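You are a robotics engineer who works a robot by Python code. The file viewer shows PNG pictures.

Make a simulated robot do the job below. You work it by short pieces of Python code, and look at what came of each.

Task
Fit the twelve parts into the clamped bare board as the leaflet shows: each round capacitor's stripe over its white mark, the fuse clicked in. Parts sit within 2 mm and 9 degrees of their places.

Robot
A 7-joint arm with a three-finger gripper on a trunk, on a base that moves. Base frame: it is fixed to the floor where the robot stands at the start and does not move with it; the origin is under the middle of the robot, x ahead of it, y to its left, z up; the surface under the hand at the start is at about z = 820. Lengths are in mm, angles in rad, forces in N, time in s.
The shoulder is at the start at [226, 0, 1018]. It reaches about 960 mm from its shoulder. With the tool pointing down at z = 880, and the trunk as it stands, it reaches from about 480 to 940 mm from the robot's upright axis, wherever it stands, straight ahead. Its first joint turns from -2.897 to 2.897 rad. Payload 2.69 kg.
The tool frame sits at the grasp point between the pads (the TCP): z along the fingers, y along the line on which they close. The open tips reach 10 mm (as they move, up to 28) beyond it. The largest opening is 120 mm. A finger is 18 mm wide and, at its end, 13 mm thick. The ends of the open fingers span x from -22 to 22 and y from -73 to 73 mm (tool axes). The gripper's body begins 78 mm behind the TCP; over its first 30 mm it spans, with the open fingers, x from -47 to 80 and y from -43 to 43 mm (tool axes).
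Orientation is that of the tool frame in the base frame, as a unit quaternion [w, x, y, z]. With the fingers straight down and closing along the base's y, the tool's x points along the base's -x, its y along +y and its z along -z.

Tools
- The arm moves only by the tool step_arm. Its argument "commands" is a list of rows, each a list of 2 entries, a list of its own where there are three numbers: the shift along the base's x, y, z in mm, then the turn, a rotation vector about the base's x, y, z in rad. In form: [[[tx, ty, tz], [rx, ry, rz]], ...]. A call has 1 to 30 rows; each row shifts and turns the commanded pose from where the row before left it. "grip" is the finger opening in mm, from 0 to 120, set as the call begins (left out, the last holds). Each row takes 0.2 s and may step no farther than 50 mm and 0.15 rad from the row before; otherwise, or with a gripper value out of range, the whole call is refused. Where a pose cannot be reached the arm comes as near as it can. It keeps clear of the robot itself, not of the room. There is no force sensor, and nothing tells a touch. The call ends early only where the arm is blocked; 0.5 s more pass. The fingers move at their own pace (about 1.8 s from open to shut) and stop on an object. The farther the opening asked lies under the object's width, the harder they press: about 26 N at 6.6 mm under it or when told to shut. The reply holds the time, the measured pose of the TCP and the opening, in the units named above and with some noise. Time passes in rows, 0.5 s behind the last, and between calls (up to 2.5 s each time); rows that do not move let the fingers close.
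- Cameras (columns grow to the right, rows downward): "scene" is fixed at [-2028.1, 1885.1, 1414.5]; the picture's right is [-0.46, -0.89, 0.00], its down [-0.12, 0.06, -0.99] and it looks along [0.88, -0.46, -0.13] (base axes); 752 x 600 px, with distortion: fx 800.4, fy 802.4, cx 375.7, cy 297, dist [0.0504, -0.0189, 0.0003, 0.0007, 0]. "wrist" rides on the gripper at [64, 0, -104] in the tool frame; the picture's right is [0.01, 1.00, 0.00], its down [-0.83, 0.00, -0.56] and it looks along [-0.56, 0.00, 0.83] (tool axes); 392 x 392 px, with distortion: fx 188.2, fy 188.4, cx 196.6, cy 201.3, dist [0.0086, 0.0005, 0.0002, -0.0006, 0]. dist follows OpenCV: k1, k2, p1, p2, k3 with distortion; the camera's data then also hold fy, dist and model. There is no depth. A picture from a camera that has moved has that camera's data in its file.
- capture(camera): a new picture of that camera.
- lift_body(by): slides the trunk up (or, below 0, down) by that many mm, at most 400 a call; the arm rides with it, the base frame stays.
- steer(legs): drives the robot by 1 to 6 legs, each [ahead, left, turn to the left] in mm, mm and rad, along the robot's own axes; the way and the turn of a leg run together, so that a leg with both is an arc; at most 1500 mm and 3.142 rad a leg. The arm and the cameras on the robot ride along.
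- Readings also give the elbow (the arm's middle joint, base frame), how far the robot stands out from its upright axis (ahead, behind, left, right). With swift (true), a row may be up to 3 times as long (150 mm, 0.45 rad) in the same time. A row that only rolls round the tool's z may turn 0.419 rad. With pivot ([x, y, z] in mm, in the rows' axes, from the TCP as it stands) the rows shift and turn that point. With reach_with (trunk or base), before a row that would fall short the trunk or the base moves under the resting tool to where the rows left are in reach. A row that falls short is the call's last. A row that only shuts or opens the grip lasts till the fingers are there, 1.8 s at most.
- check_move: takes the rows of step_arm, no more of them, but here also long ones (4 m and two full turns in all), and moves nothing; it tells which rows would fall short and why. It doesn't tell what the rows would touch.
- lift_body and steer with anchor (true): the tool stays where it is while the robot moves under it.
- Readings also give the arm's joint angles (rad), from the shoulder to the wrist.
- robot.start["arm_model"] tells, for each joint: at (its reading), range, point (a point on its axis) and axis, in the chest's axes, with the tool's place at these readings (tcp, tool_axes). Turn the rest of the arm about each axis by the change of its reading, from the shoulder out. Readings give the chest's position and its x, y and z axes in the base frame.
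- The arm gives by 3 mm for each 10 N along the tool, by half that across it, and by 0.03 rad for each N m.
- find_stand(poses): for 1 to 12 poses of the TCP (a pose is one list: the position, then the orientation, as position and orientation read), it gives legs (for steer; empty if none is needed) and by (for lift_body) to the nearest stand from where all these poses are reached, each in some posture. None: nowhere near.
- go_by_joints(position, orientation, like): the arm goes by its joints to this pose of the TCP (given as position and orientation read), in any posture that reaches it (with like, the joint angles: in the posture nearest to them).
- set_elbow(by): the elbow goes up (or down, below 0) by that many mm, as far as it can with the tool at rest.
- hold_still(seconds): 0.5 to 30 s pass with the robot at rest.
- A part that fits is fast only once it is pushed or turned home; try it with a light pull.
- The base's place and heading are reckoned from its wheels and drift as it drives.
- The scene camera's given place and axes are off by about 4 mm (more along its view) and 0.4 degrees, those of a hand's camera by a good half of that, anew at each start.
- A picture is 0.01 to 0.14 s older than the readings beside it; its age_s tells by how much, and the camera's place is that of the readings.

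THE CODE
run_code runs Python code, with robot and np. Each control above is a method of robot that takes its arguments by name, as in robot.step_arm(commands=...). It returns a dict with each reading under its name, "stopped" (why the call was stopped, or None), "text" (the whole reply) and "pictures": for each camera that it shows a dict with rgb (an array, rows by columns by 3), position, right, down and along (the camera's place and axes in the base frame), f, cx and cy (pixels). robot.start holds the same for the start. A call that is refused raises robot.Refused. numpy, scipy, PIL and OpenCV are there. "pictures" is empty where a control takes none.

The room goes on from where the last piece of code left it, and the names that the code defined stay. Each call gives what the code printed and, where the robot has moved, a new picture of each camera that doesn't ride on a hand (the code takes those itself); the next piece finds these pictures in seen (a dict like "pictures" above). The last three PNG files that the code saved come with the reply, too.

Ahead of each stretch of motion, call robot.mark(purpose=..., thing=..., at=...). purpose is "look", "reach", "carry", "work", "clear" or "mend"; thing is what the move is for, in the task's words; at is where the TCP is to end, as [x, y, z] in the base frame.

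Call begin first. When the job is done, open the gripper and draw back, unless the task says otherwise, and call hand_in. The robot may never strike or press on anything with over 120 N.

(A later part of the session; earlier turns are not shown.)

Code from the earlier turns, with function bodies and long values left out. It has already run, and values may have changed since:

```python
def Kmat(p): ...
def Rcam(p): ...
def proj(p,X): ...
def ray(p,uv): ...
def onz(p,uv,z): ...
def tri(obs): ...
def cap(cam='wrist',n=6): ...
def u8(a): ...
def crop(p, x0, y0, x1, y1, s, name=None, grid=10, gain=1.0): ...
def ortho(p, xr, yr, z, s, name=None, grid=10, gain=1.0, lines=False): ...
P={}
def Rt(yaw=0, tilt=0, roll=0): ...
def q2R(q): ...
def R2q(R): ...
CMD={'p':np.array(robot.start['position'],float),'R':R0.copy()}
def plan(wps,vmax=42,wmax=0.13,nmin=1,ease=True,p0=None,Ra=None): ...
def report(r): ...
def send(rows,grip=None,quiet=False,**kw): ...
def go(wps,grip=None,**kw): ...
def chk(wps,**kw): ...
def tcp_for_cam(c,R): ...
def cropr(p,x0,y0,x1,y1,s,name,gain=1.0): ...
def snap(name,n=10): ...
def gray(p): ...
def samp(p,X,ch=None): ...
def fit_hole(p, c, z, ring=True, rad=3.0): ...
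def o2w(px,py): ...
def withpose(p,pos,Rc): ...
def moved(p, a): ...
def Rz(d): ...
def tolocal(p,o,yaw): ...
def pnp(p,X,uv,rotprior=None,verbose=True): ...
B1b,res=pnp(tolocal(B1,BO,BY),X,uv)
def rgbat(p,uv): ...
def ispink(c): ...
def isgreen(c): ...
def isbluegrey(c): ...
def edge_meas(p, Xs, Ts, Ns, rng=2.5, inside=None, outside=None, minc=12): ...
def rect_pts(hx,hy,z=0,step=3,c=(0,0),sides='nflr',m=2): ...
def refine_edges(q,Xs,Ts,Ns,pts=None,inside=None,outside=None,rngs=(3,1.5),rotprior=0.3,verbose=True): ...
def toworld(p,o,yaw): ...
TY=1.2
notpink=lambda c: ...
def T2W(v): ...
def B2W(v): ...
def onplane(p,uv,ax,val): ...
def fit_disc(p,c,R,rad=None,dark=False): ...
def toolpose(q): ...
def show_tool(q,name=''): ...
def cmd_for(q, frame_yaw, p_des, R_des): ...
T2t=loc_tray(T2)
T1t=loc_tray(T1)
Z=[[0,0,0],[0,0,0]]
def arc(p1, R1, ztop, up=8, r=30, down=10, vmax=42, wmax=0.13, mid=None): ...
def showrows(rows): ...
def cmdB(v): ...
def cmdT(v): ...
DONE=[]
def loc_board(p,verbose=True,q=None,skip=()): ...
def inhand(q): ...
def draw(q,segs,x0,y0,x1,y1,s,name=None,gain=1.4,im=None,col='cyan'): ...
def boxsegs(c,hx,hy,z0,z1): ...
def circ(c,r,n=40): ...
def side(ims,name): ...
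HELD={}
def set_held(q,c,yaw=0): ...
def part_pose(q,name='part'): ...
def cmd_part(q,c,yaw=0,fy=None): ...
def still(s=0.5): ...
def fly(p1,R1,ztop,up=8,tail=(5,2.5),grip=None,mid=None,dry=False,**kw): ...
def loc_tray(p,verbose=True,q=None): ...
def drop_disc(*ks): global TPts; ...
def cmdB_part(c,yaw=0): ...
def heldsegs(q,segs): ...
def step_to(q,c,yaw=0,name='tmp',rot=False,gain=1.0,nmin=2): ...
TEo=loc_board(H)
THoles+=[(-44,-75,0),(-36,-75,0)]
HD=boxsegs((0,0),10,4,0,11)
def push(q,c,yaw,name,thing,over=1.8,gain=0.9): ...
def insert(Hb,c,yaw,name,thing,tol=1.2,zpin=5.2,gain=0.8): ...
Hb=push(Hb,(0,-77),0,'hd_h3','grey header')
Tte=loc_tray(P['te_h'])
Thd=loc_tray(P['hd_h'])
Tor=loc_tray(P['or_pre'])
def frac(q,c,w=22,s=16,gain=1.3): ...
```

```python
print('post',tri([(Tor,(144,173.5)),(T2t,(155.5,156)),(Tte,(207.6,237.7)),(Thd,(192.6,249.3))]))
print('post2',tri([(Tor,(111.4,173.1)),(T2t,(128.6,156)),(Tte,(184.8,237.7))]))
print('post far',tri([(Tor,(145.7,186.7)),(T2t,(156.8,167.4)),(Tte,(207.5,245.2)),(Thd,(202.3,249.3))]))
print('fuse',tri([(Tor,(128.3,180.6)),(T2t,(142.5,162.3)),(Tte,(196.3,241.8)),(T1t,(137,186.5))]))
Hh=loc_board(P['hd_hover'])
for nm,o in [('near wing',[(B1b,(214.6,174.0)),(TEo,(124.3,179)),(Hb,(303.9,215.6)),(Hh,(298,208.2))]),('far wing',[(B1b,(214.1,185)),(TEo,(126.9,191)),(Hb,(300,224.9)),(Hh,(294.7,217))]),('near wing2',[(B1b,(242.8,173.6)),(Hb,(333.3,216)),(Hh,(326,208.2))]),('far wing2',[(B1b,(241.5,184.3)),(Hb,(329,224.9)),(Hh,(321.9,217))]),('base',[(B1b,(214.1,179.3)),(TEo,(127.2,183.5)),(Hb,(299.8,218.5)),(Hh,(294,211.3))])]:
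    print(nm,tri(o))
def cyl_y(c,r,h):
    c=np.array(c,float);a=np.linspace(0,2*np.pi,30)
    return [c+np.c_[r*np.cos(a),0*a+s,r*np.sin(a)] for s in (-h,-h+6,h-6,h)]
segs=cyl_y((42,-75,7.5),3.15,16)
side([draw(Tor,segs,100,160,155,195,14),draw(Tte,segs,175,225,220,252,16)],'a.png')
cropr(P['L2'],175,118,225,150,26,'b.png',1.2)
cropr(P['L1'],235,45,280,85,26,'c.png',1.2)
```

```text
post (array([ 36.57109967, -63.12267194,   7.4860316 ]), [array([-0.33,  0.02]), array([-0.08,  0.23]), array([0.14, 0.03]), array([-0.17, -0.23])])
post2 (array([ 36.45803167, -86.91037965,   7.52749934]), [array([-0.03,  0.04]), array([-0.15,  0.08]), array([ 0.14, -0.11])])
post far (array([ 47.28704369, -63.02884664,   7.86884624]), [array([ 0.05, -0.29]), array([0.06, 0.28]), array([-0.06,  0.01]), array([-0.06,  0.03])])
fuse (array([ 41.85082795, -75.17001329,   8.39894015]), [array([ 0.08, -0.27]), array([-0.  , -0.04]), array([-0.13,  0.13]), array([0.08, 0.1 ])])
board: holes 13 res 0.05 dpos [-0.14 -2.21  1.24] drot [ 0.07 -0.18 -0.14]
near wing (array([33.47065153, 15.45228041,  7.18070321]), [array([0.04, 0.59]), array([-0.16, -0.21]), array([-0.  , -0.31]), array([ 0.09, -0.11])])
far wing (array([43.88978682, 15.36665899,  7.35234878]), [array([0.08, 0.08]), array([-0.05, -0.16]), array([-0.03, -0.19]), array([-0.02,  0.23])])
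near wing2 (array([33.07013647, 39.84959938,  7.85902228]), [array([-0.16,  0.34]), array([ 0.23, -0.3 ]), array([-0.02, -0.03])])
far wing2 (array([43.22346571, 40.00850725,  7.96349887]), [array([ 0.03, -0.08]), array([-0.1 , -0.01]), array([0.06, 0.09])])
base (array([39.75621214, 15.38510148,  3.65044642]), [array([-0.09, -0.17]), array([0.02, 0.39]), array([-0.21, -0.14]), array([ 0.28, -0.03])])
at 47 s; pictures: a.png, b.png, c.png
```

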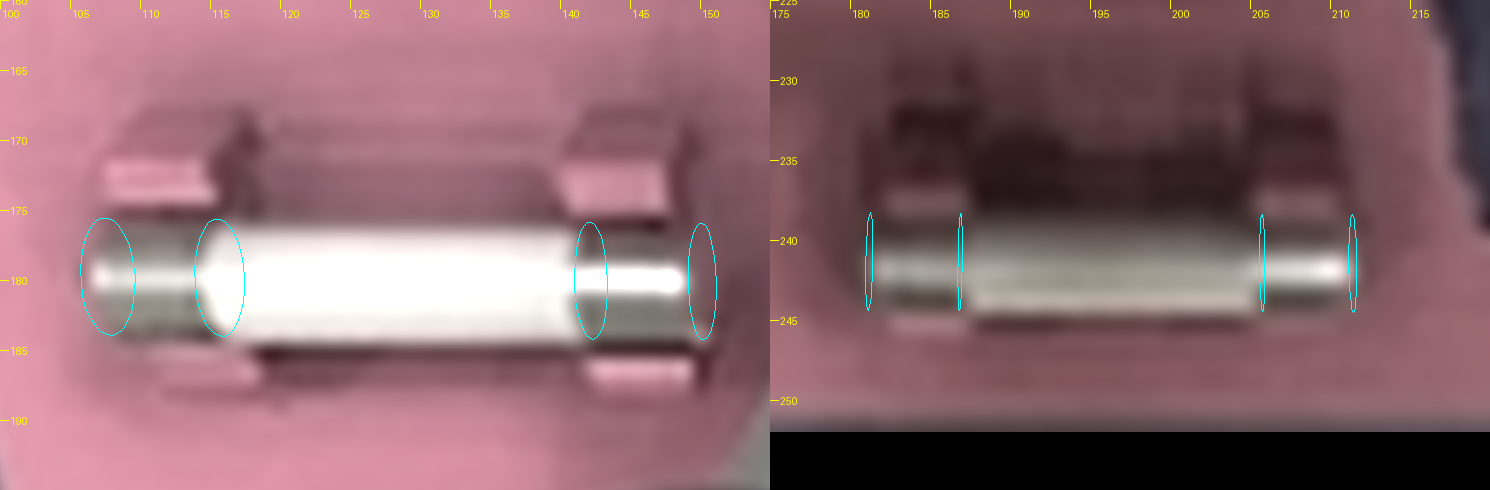

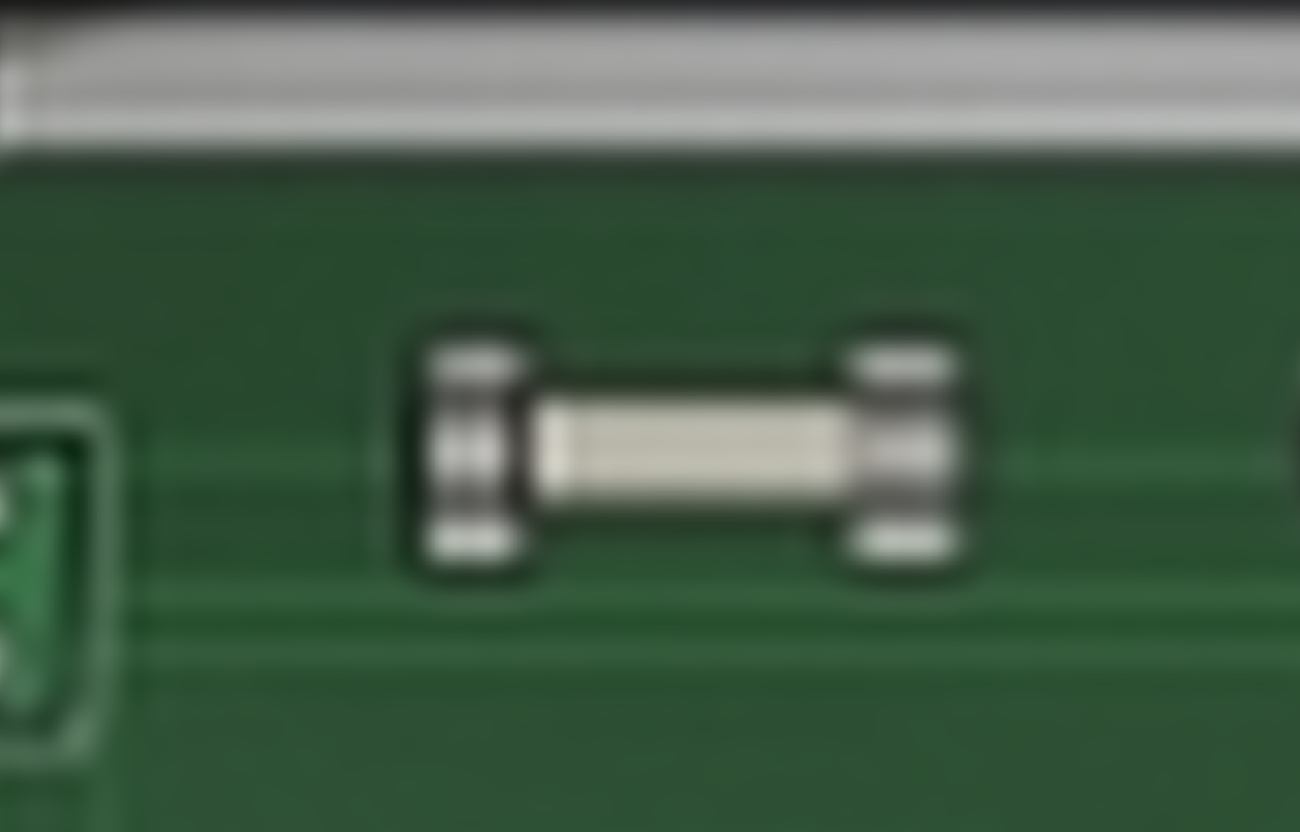

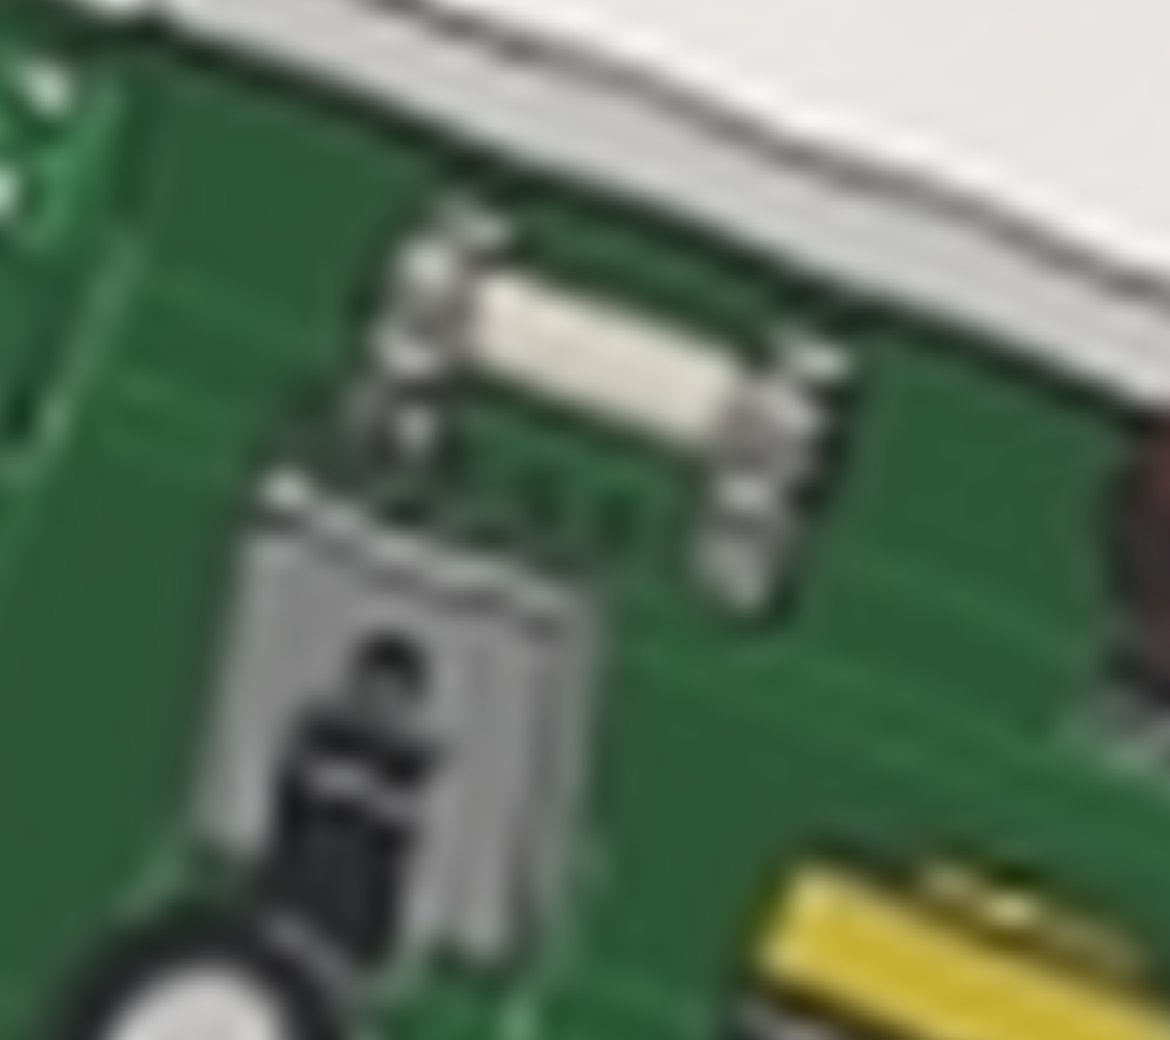

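```python
robot.mark(purpose='clear',thing='grey header',at=[float(x) for x in CMD['p']+[0,0,25]])
r=send([Z],grip=20)
H=snap('hd_open');HDo=loc_board(H);show_tool(HDo)
draw(HDo,[s+[0,-77,0] for s in HD],160,140,235,210,12,'b.png')
DONE.append('hdr');THoles+=[(40,22.5,0),(40,30,0),(40,37.5,0)]
robot.mark(purpose='reach',thing='fuse',at=[float(x) for x in cmdT((48.5,-75.1,34.5))])
r=fly(cmdT((48.5,-75.1,44)),Rt(TY),908,up=14,grip=42)
G=snap('fu_h');Gt=loc_tray(G);show_tool(Gt)
FU=cyl_y((0,0,0),3.15,16)
draw(Gt,[s+[42,-75.1,8.2] for s in FU],145,130,250,215,14,'c.png')
```

```text
t 47.4 pos [655.5, 162.2, 878.8] err [-1.5  1.5  3.4] rot err deg [-0.1  -0.29  0.11] gap 19.9 stop None
  q [-1.346, 1.738, 1.435, 1.925, -1.778, -1.63, -0.625] elbow [338.1, 336.6, 1081.8] base [1.3, -1.2, -0.001] chest [124.4, 0.3, 1018.1]
board: holes 11 res 0.07 dpos [-0.16 -1.34 -1.24] drot [ 0.18 -0.38 -0.17]
 tool [ -0.42 -77.17  29.4 ] tip [ -0.12 -77.21   1.4 ] rx,ry,yaw [-0.09 -0.61  0.17]
12 [[657, 161, 889], [659, 151, 905], [667, 113, 908], [674, 74, 908], [682, 36, 908], [690, -3, 908], [698, -42, 908], [706, -81, 908], [711, -106, 894], [711, -106, 883], [711, -106, 878], [711, -106, 875]]
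t 50.1 pos [710.8, -103.6, 875.9] err [-0.1  2.5  0.7] rot err deg [-0.11 -0.12 -0.17] gap 42.0 stop None
  q [-0.712, 1.808, 1.517, 1.796, -1.813, -1.566, -1.108] elbow [515.3, 203.6, 1104.5] base [1.3, -1.2, -0.001] chest [125.2, 0.5, 1019.0]
tray: edges 71 holes 6 discs 2 res 0.11 dpos [ 1.28 -3.4   0.67] drot [ 0.12 -0.03 -0.16] tool-cmd [0.92 0.2  4.63]
 tool [ 48.12 -72.9   45.33] tip [ 48.17 -72.91  17.33] rx,ry,yaw [-0.   -0.1  -0.33]
at 50 s; pictures: scene, b.png, c.png
```

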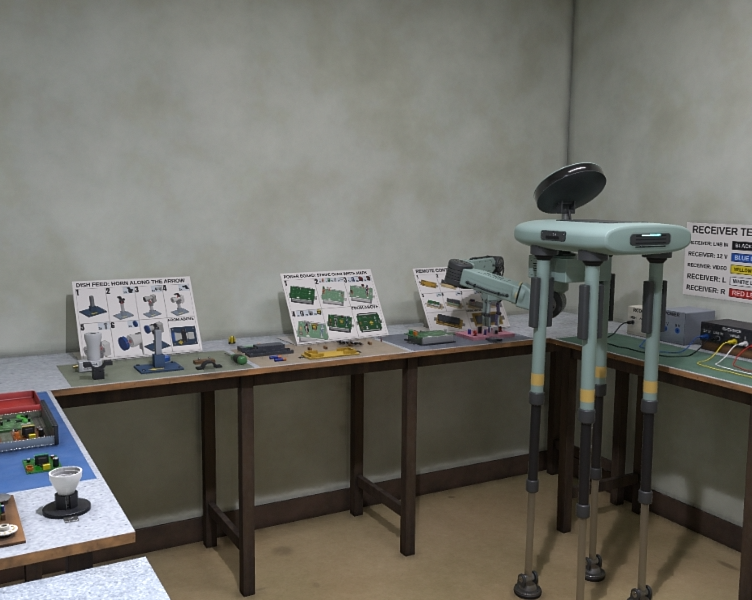

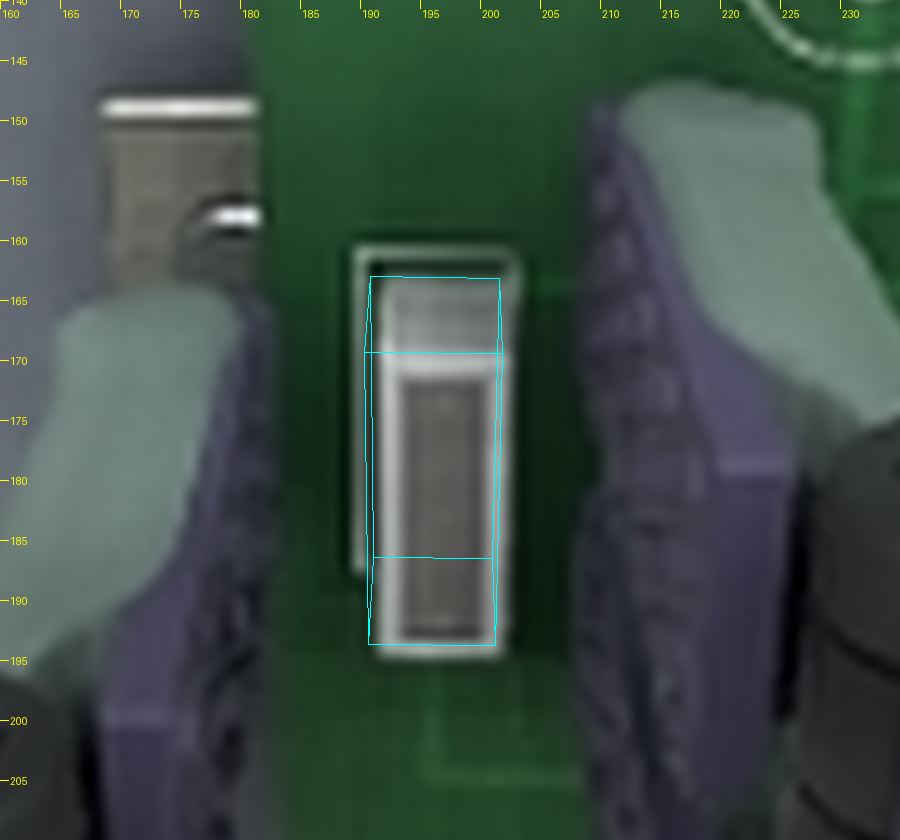

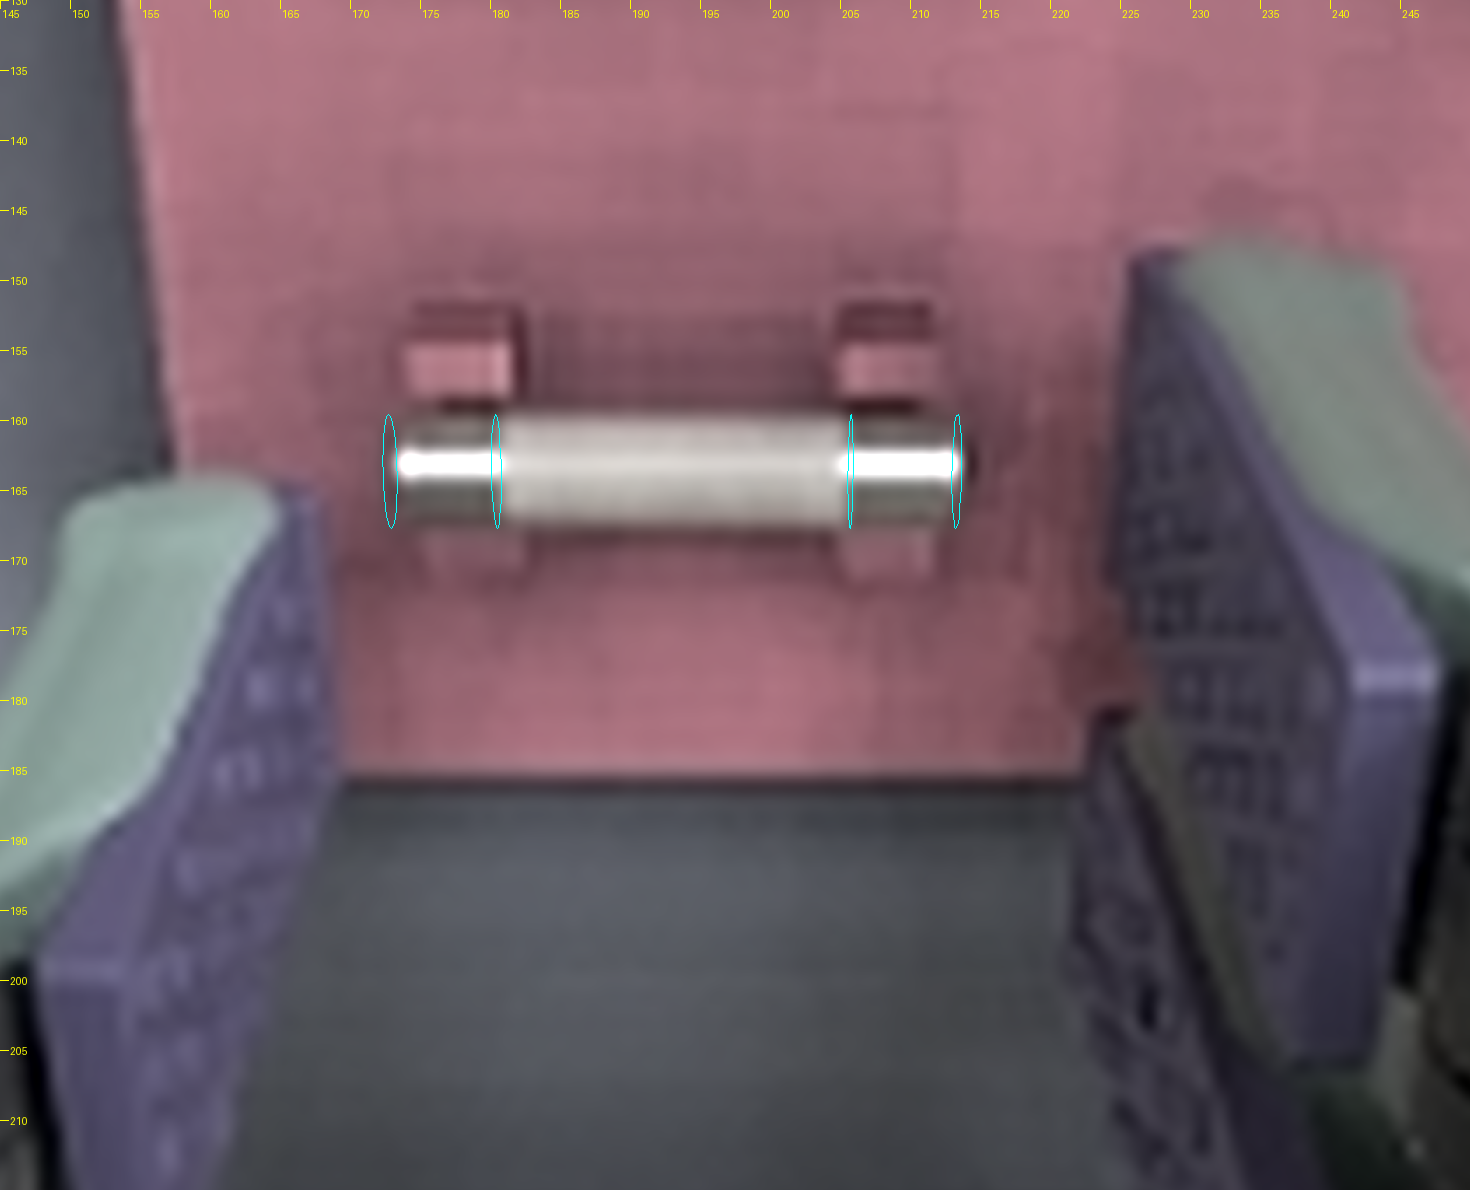

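```python
pc,Rc=cmd_for(Gt,TY,(48.5,-75.1,34.9),Rt(0))
r=send(plan([(pc,Rc)],vmax=6)+[Z])
G=snap('fu_pre');Gt=loc_tray(G);show_tool(Gt)
draw(Gt,[s+[42,-75.1,8.2] for s in FU],145,130,250,215,14,'c.png')
```

```text
t 51.4 pos [710.9, -104.3, 867.4] err [-0.4  4.   2.6] rot err deg [-0.23 -0.22 -0.04] gap 42.0 stop None
  q [-0.703, 1.808, 1.541, 1.796, -1.808, -1.543, -1.119] elbow [516.6, 198.0, 1103.1] base [1.3, -1.2, -0.001] chest [125.1, -1.4, 1017.0]
tray: edges 24 holes 6 discs 1 res 0.09 dpos [-0.81 -1.7  -0.4 ] drot [-0.03 -0.43 -0.04] tool-cmd [ 0.96 -0.27  4.54]
 tool [ 48.54 -75.57  34.81] tip [ 48.78 -75.62   6.81] rx,ry,yaw [-0.11 -0.5   0.19]
at 51 s; pictures: scene, c.png
```

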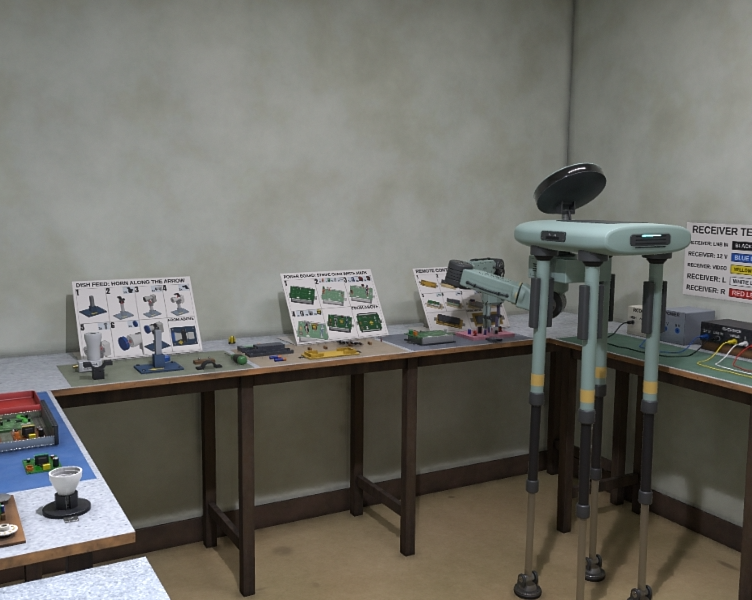

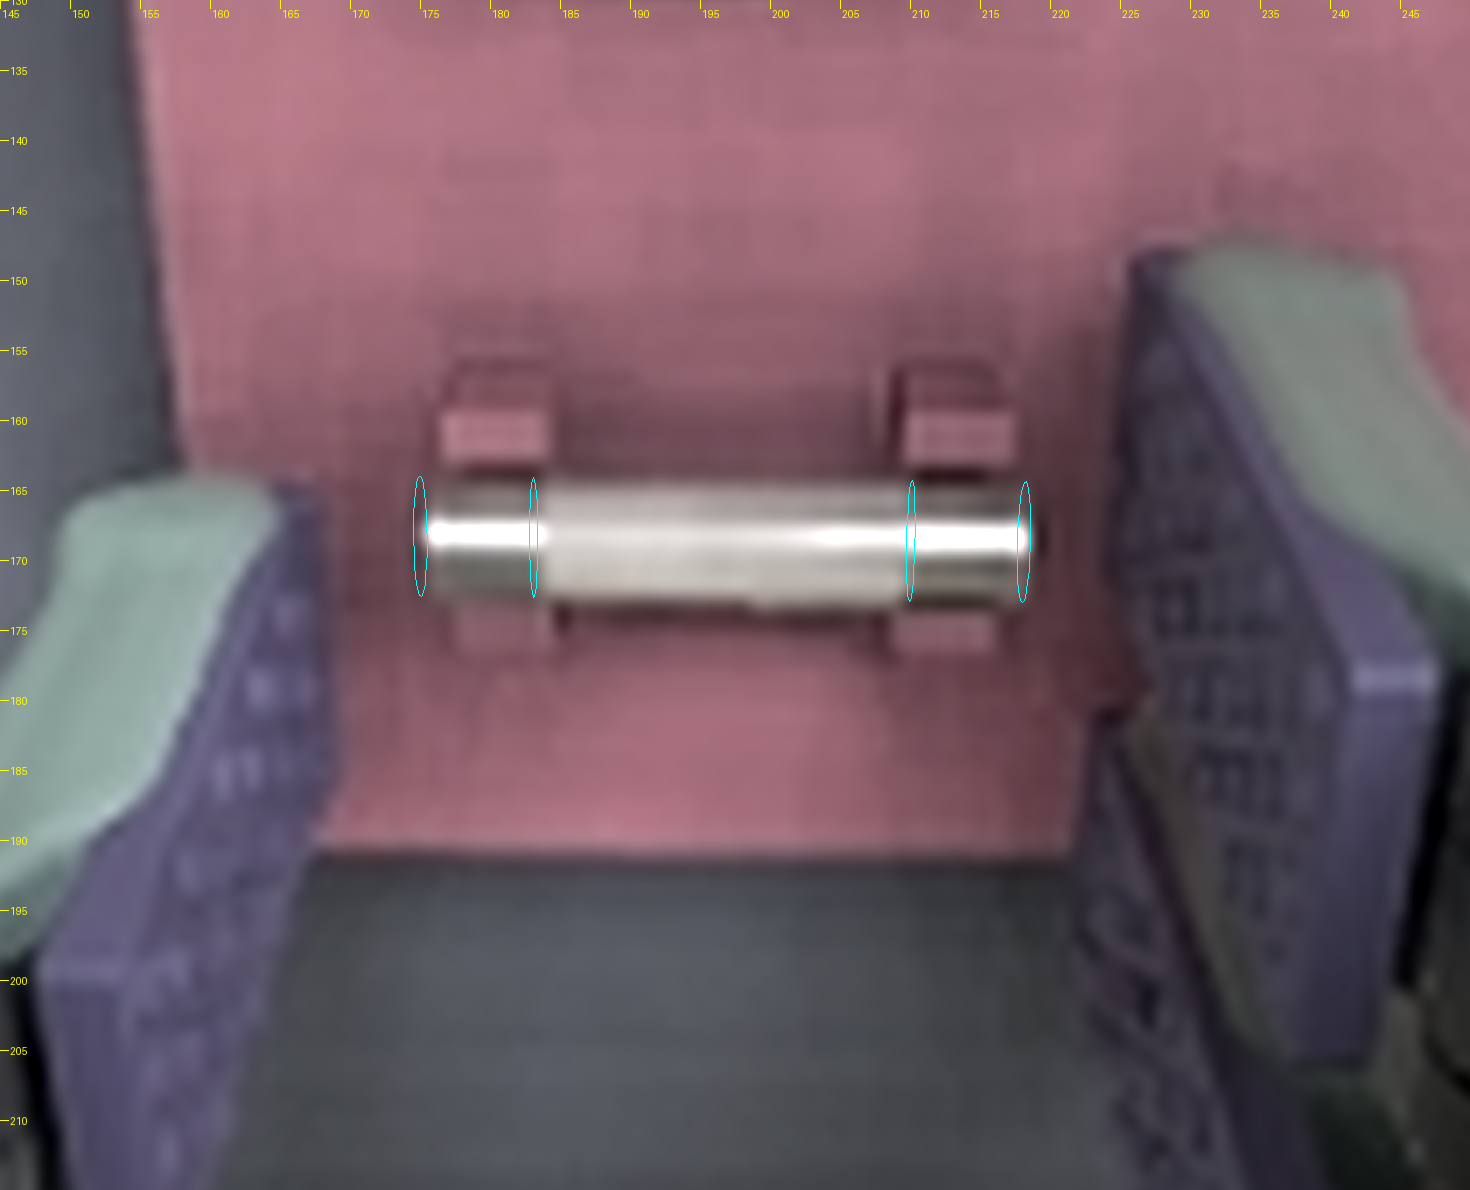

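```python
r=send([Z],grip=26)
G=snap('fu_grip');Gt=loc_tray(G);show_tool(Gt)
draw(Gt,[s+[42,-75.1,8.2] for s in FU],145,130,250,215,14,'c.png')
```

```text
t 52.5 pos [710.9, -104.0, 867.2] err [-0.4  4.3  2.4] rot err deg [-0.23 -0.22 -0.04] gap 32.1 stop None
  q [-0.703, 1.808, 1.541, 1.796, -1.808, -1.543, -1.119] elbow [515.6, 197.2, 1102.3] base [1.3, -1.2, -0.001] chest [125.1, -1.4, 1017.0]
tray: edges 15 holes 6 discs 1 res 0.06 dpos [-0.6  -1.86 -0.58] drot [-0.08 -0.56 -0.02] tool-cmd [ 1.36 -0.23  4.37]
 tool [ 48.94 -75.53  34.64] tip [ 49.24 -75.59   6.65] rx,ry,yaw [-0.12 -0.6   0.2 ]
at 53 s; pictures: scene, c.png
```

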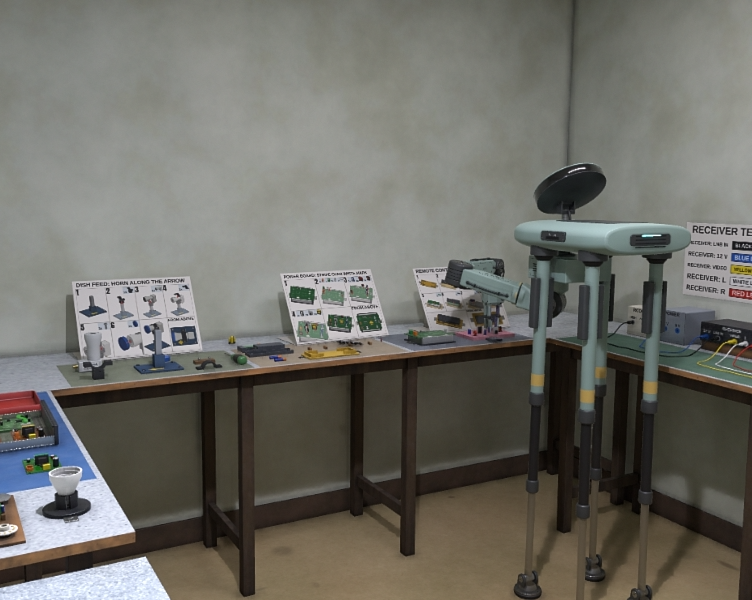

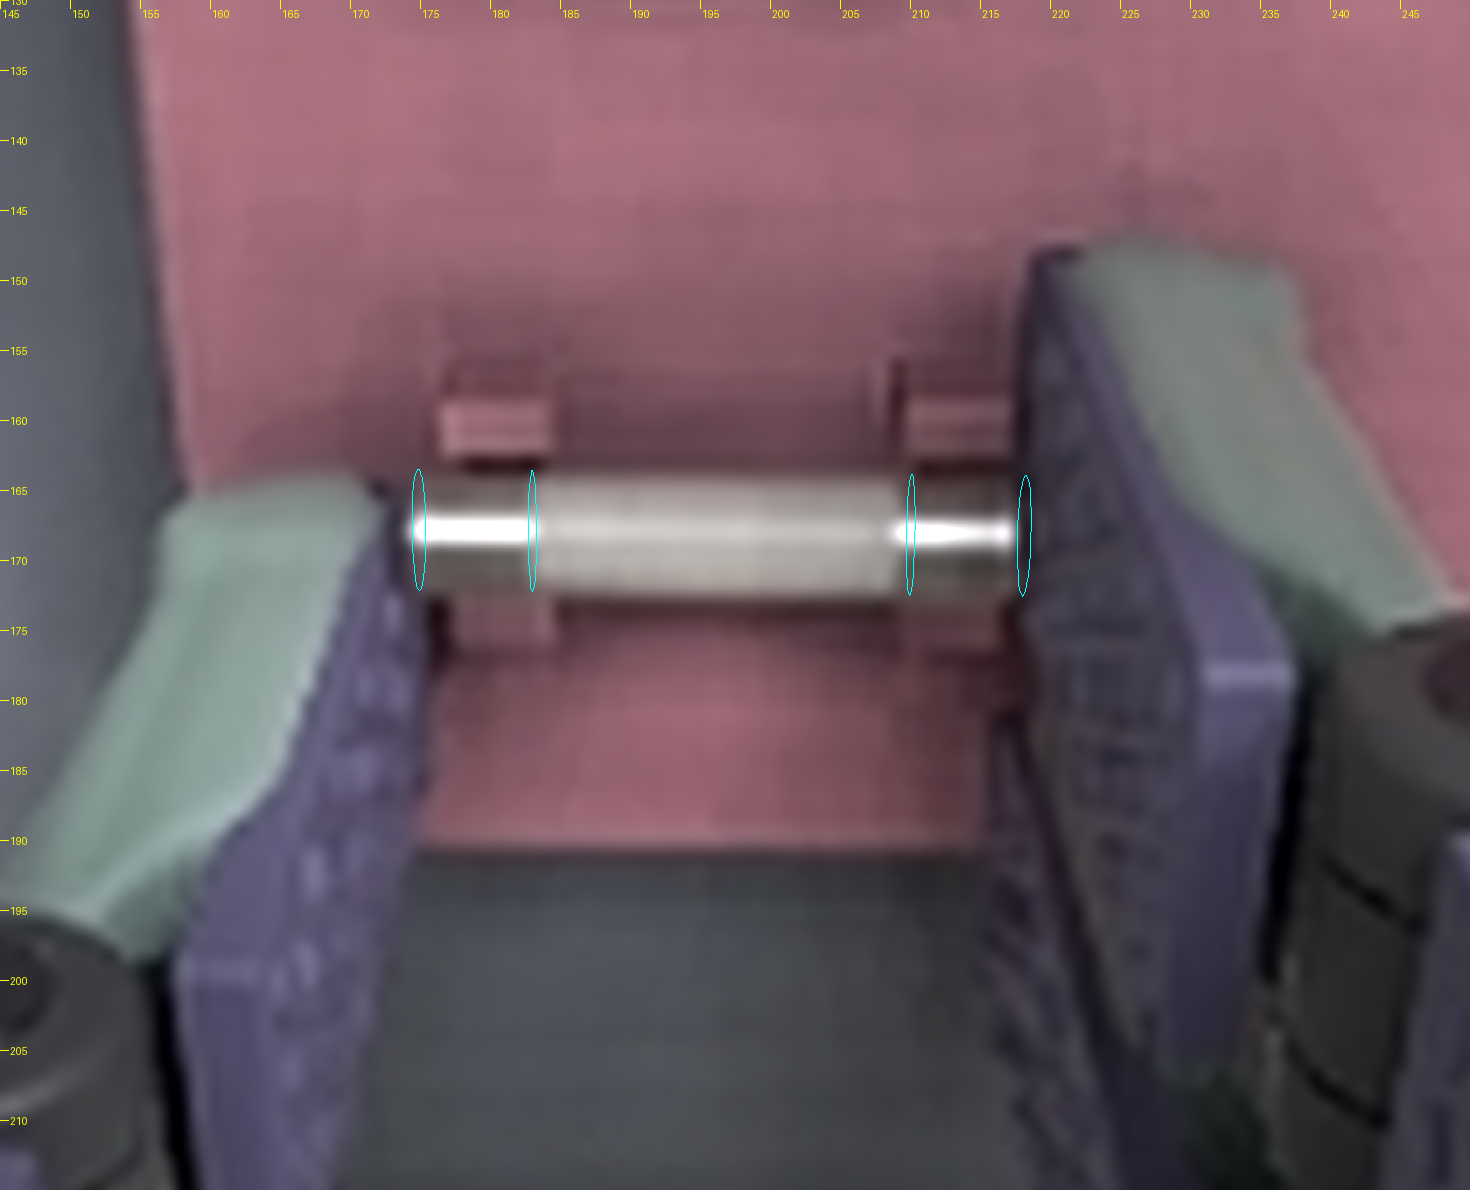

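```python
set_held(Gt,(42.1,-75.65,8.2),0.1)
p1,R1=cmdB_part((39,28,18))
robot.mark(purpose='carry',thing='fuse',at=[float(x) for x in p1-[0,0,10]])
r=send([[[0,0,3.],[0,0,0]],[[0,0,6.],[0,0,0]]])
G=snap('fu_up');Gt=loc_tray(G);show_tool(Gt)
draw(Gt,heldsegs(Gt,FU),145,130,250,215,14,'c.png')
```

```text
held [ 7.12 -0.04 26.37]
t 53.3 pos [711.6, -106.4, 876.1] err [0.3 1.9 2.3] rot err deg [-0.23 -0.22 -0.04] gap 32.1 stop None
  q [-0.703, 1.817, 1.525, 1.791, -1.82, -1.557, -1.119] elbow [511.4, 198.0, 1107.2] base [1.3, -1.2, -0.001] chest [125.1, -1.4, 1017.0]
tray: edges 23 holes 8 discs 1 res 0.05 dpos [ 0.7  -1.59  0.03] drot [ 0.06 -0.28 -0.11] tool-cmd [ 1.1  -1.05  4.1 ]
 tool [ 48.68 -76.35  43.37] tip [ 48.85 -76.39  15.37] rx,ry,yaw [-0.08 -0.35  0.21]
at 53 s; pictures: scene, c.png
```

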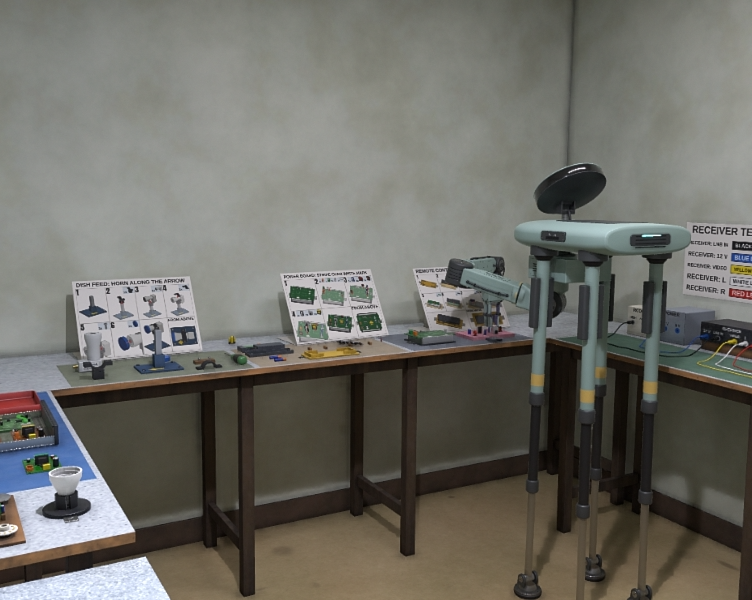

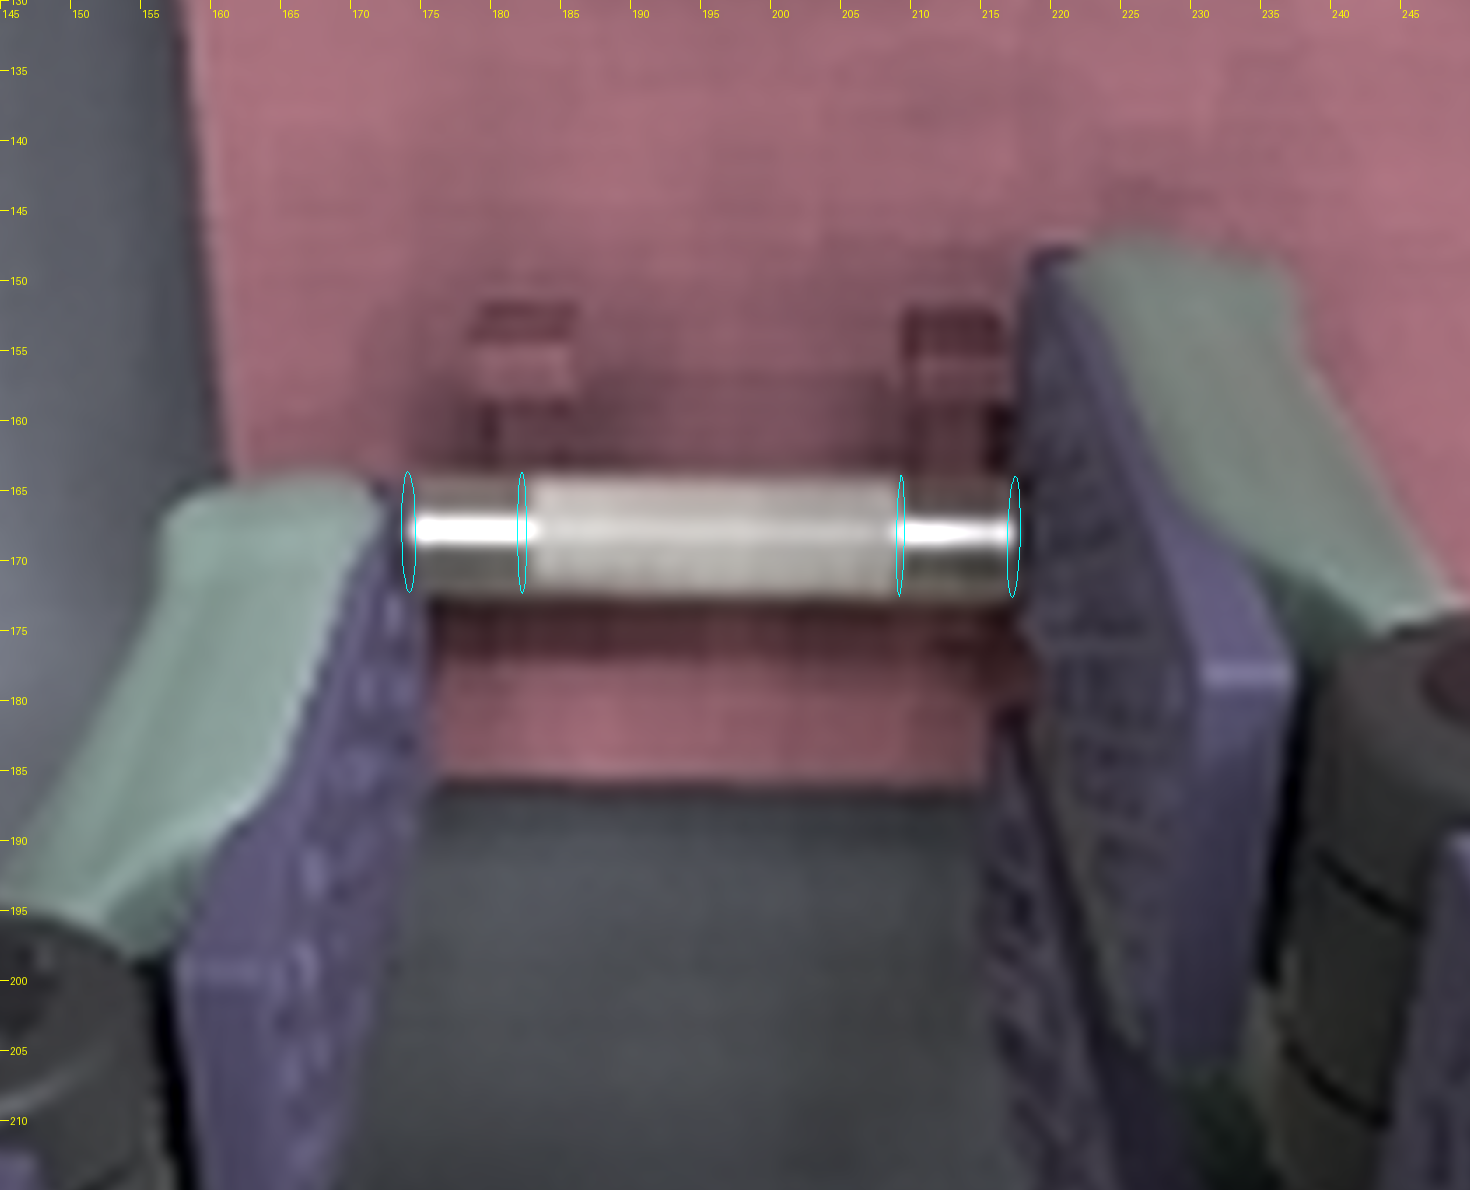

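```python
OFFB=np.array([0.9,-0.1,3.0])
p1,R1=cmdB_part((39,28,18))
r=fly(p1,R1,906,up=0,vmax=38)
H=snap('fu_hover');Hb=loc_board(H);c,Rp=part_pose(Hb)
CL=[s for y in (15.5,40.5) for x in (-5.25,5.25) for s in boxsegs((39+x,y),1.25,3,7.5,7.5)[:1]]
draw(Hb,heldsegs(Hb,FU)+CL,145,130,250,215,14,'c.png')
crop(Hb,165,145,230,185,22,'a.png',grid=5,gain=1.2)
```

```text
14 [[711, -108, 893], [710, -76, 906], [709, -38, 906], [708, 0, 906], [707, 38, 906], [706, 76, 906], [705, 113, 906], [703, 151, 906], [702, 189, 906], [701, 227, 906], [700, 257, 905], [700, 267, 900], [700, 267, 895], [700, 267, 892]]
t 56.4 pos [701.0, 269.1, 893.1] err [1.  2.4 0.9] rot err deg [-0.12  0.26  0.1 ] gap 32.1 stop None
  q [-1.326, 1.745, 1.456, 1.583, -1.749, -1.674, -0.302] elbow [344.3, 335.5, 1082.2] base [1.3, -1.2, -0.001] chest [126.0, 0.4, 1015.5]
board: holes 19 res 0.09 dpos [0.72 0.29 0.89] drot [-0.03  0.06 -0.16]
part [39.74 29.33 18.38] rx,ry,yaw [-0.1   0.19 -0.04] | tool-cmd [1.72 1.27 3.36]
at 56 s; pictures: scene, c.png, a.png
```

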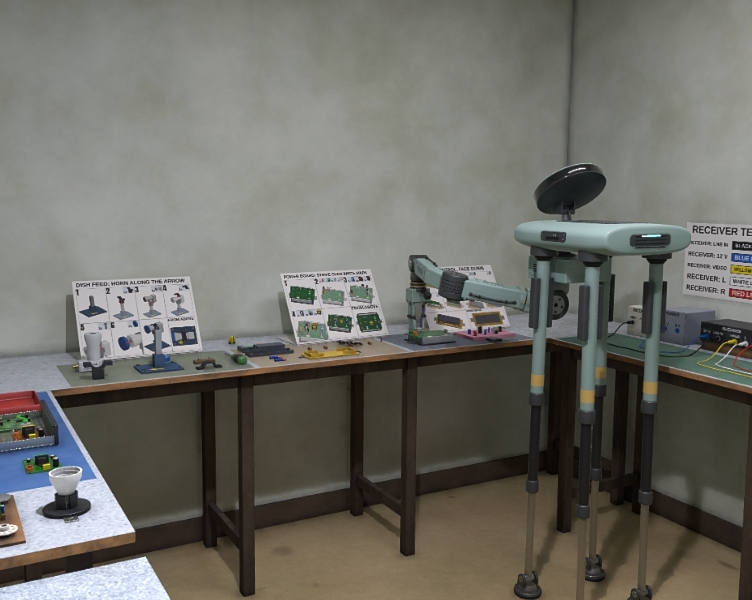

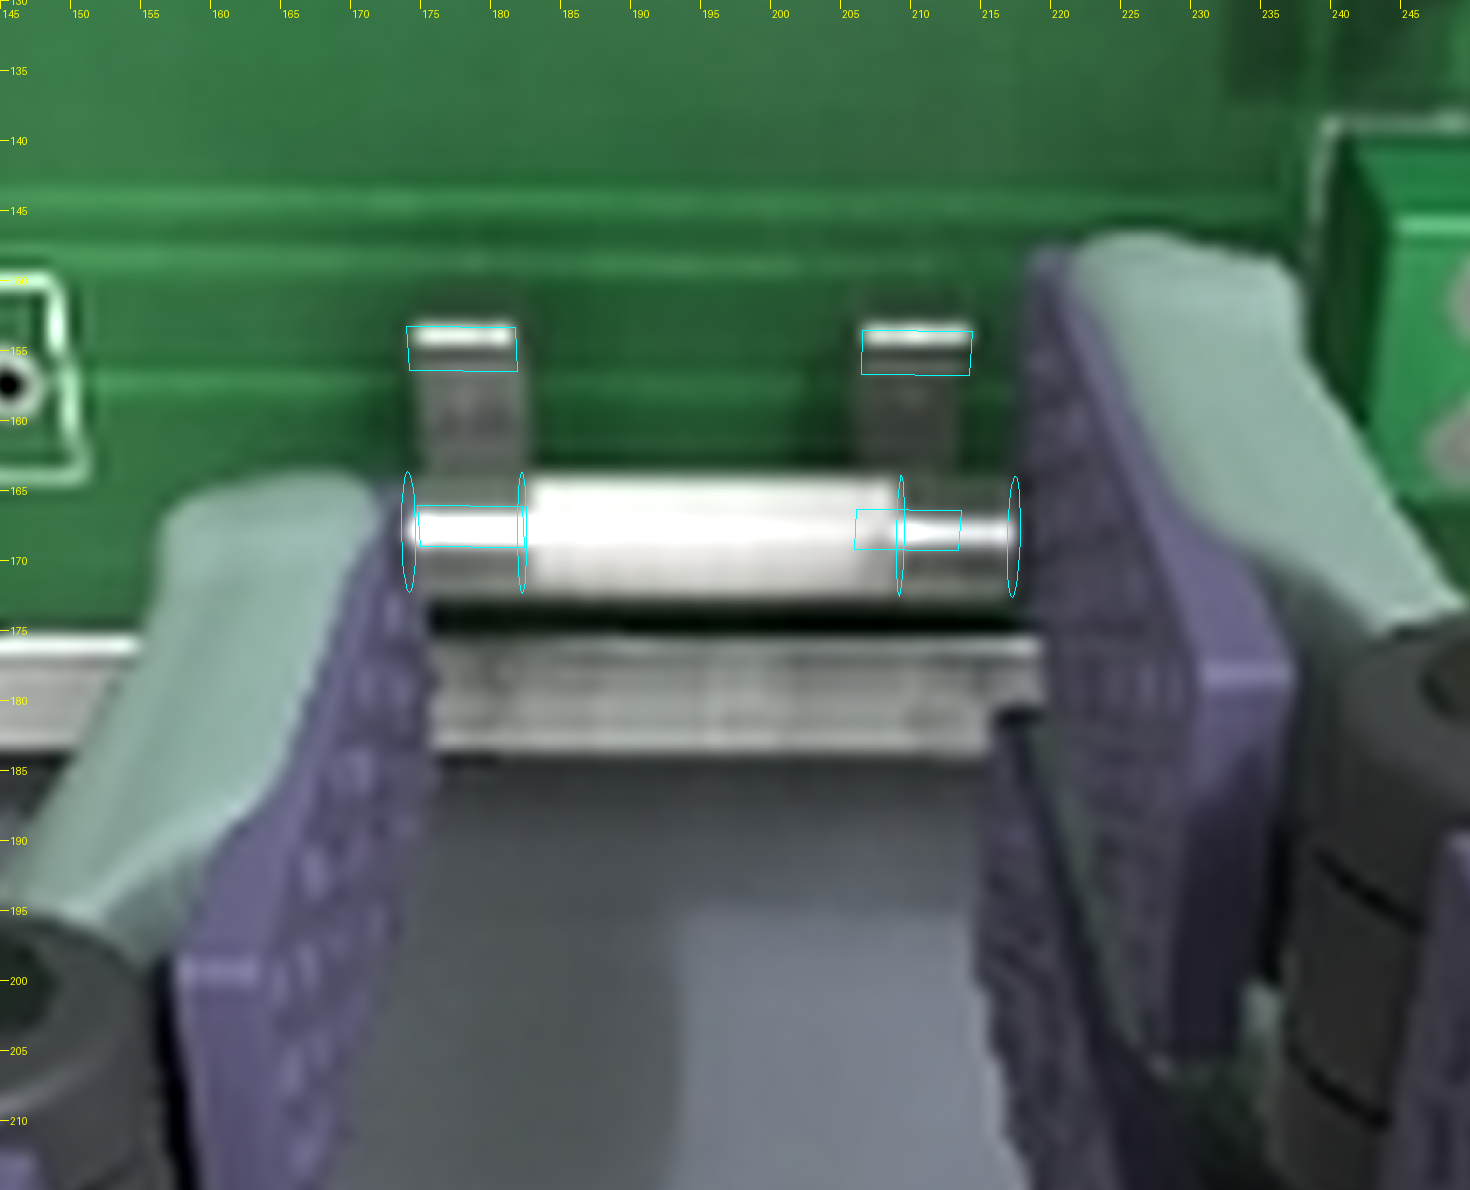

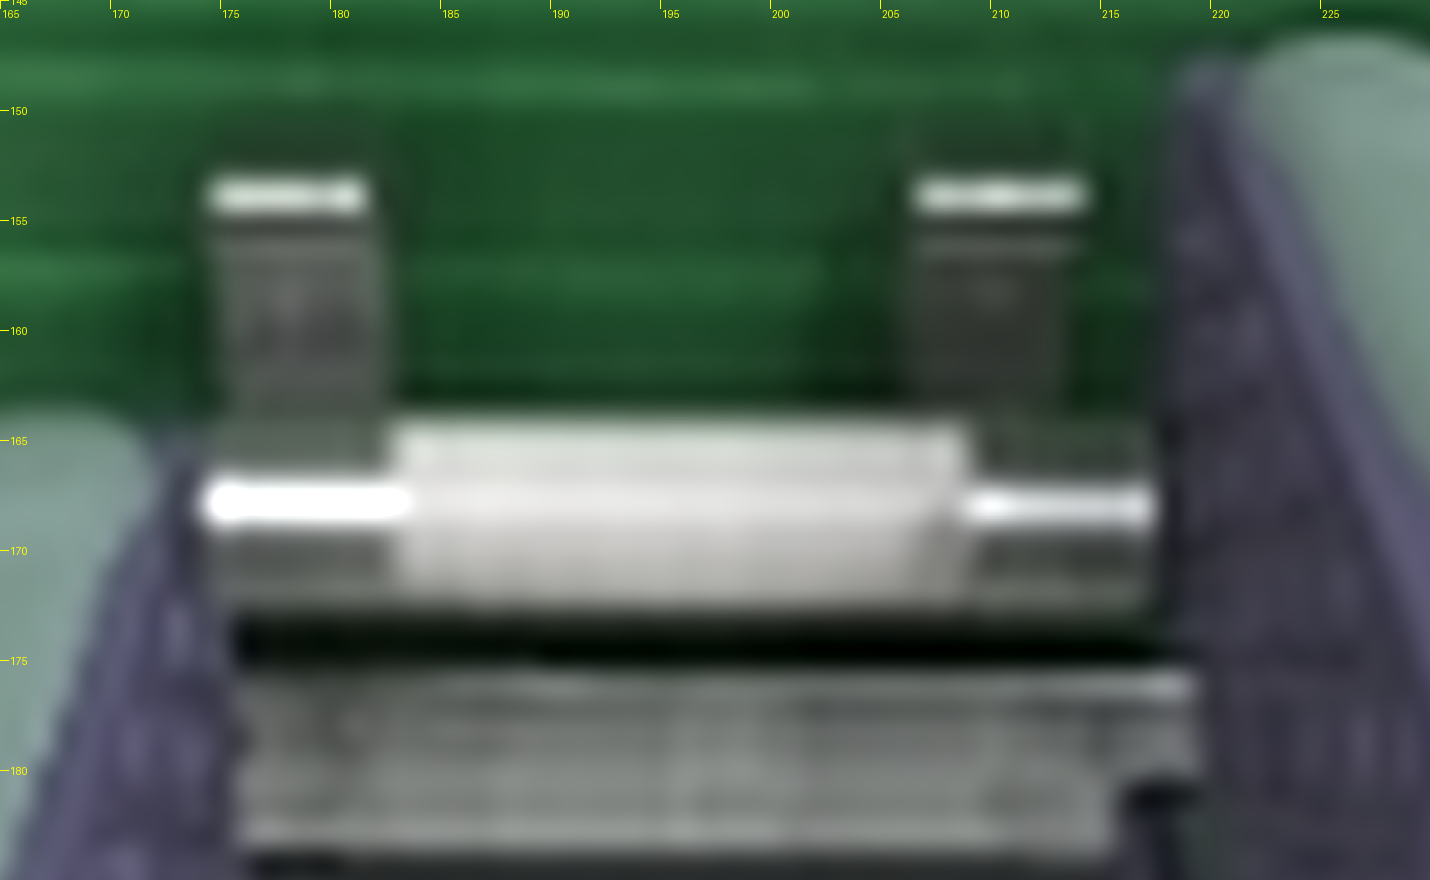

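```python
Hb=step_to(Hb,(39,28,12.3),0,name='fu_h2',gain=0.9)
draw(Hb,heldsegs(Hb,FU)+CL,160,145,235,190,18,'c.png')
```

```text
board: holes 18 res 0.08 dpos [ 0.11 -1.72  0.33] drot [-0.04 -0.04 -0.19]
part [38.33 27.43 13.56] rx,ry,yaw [-0.01  0.15 -0.04] | tool-cmd [1.04 0.56 4.6 ]
at 57 s; pictures: scene, c.png
```

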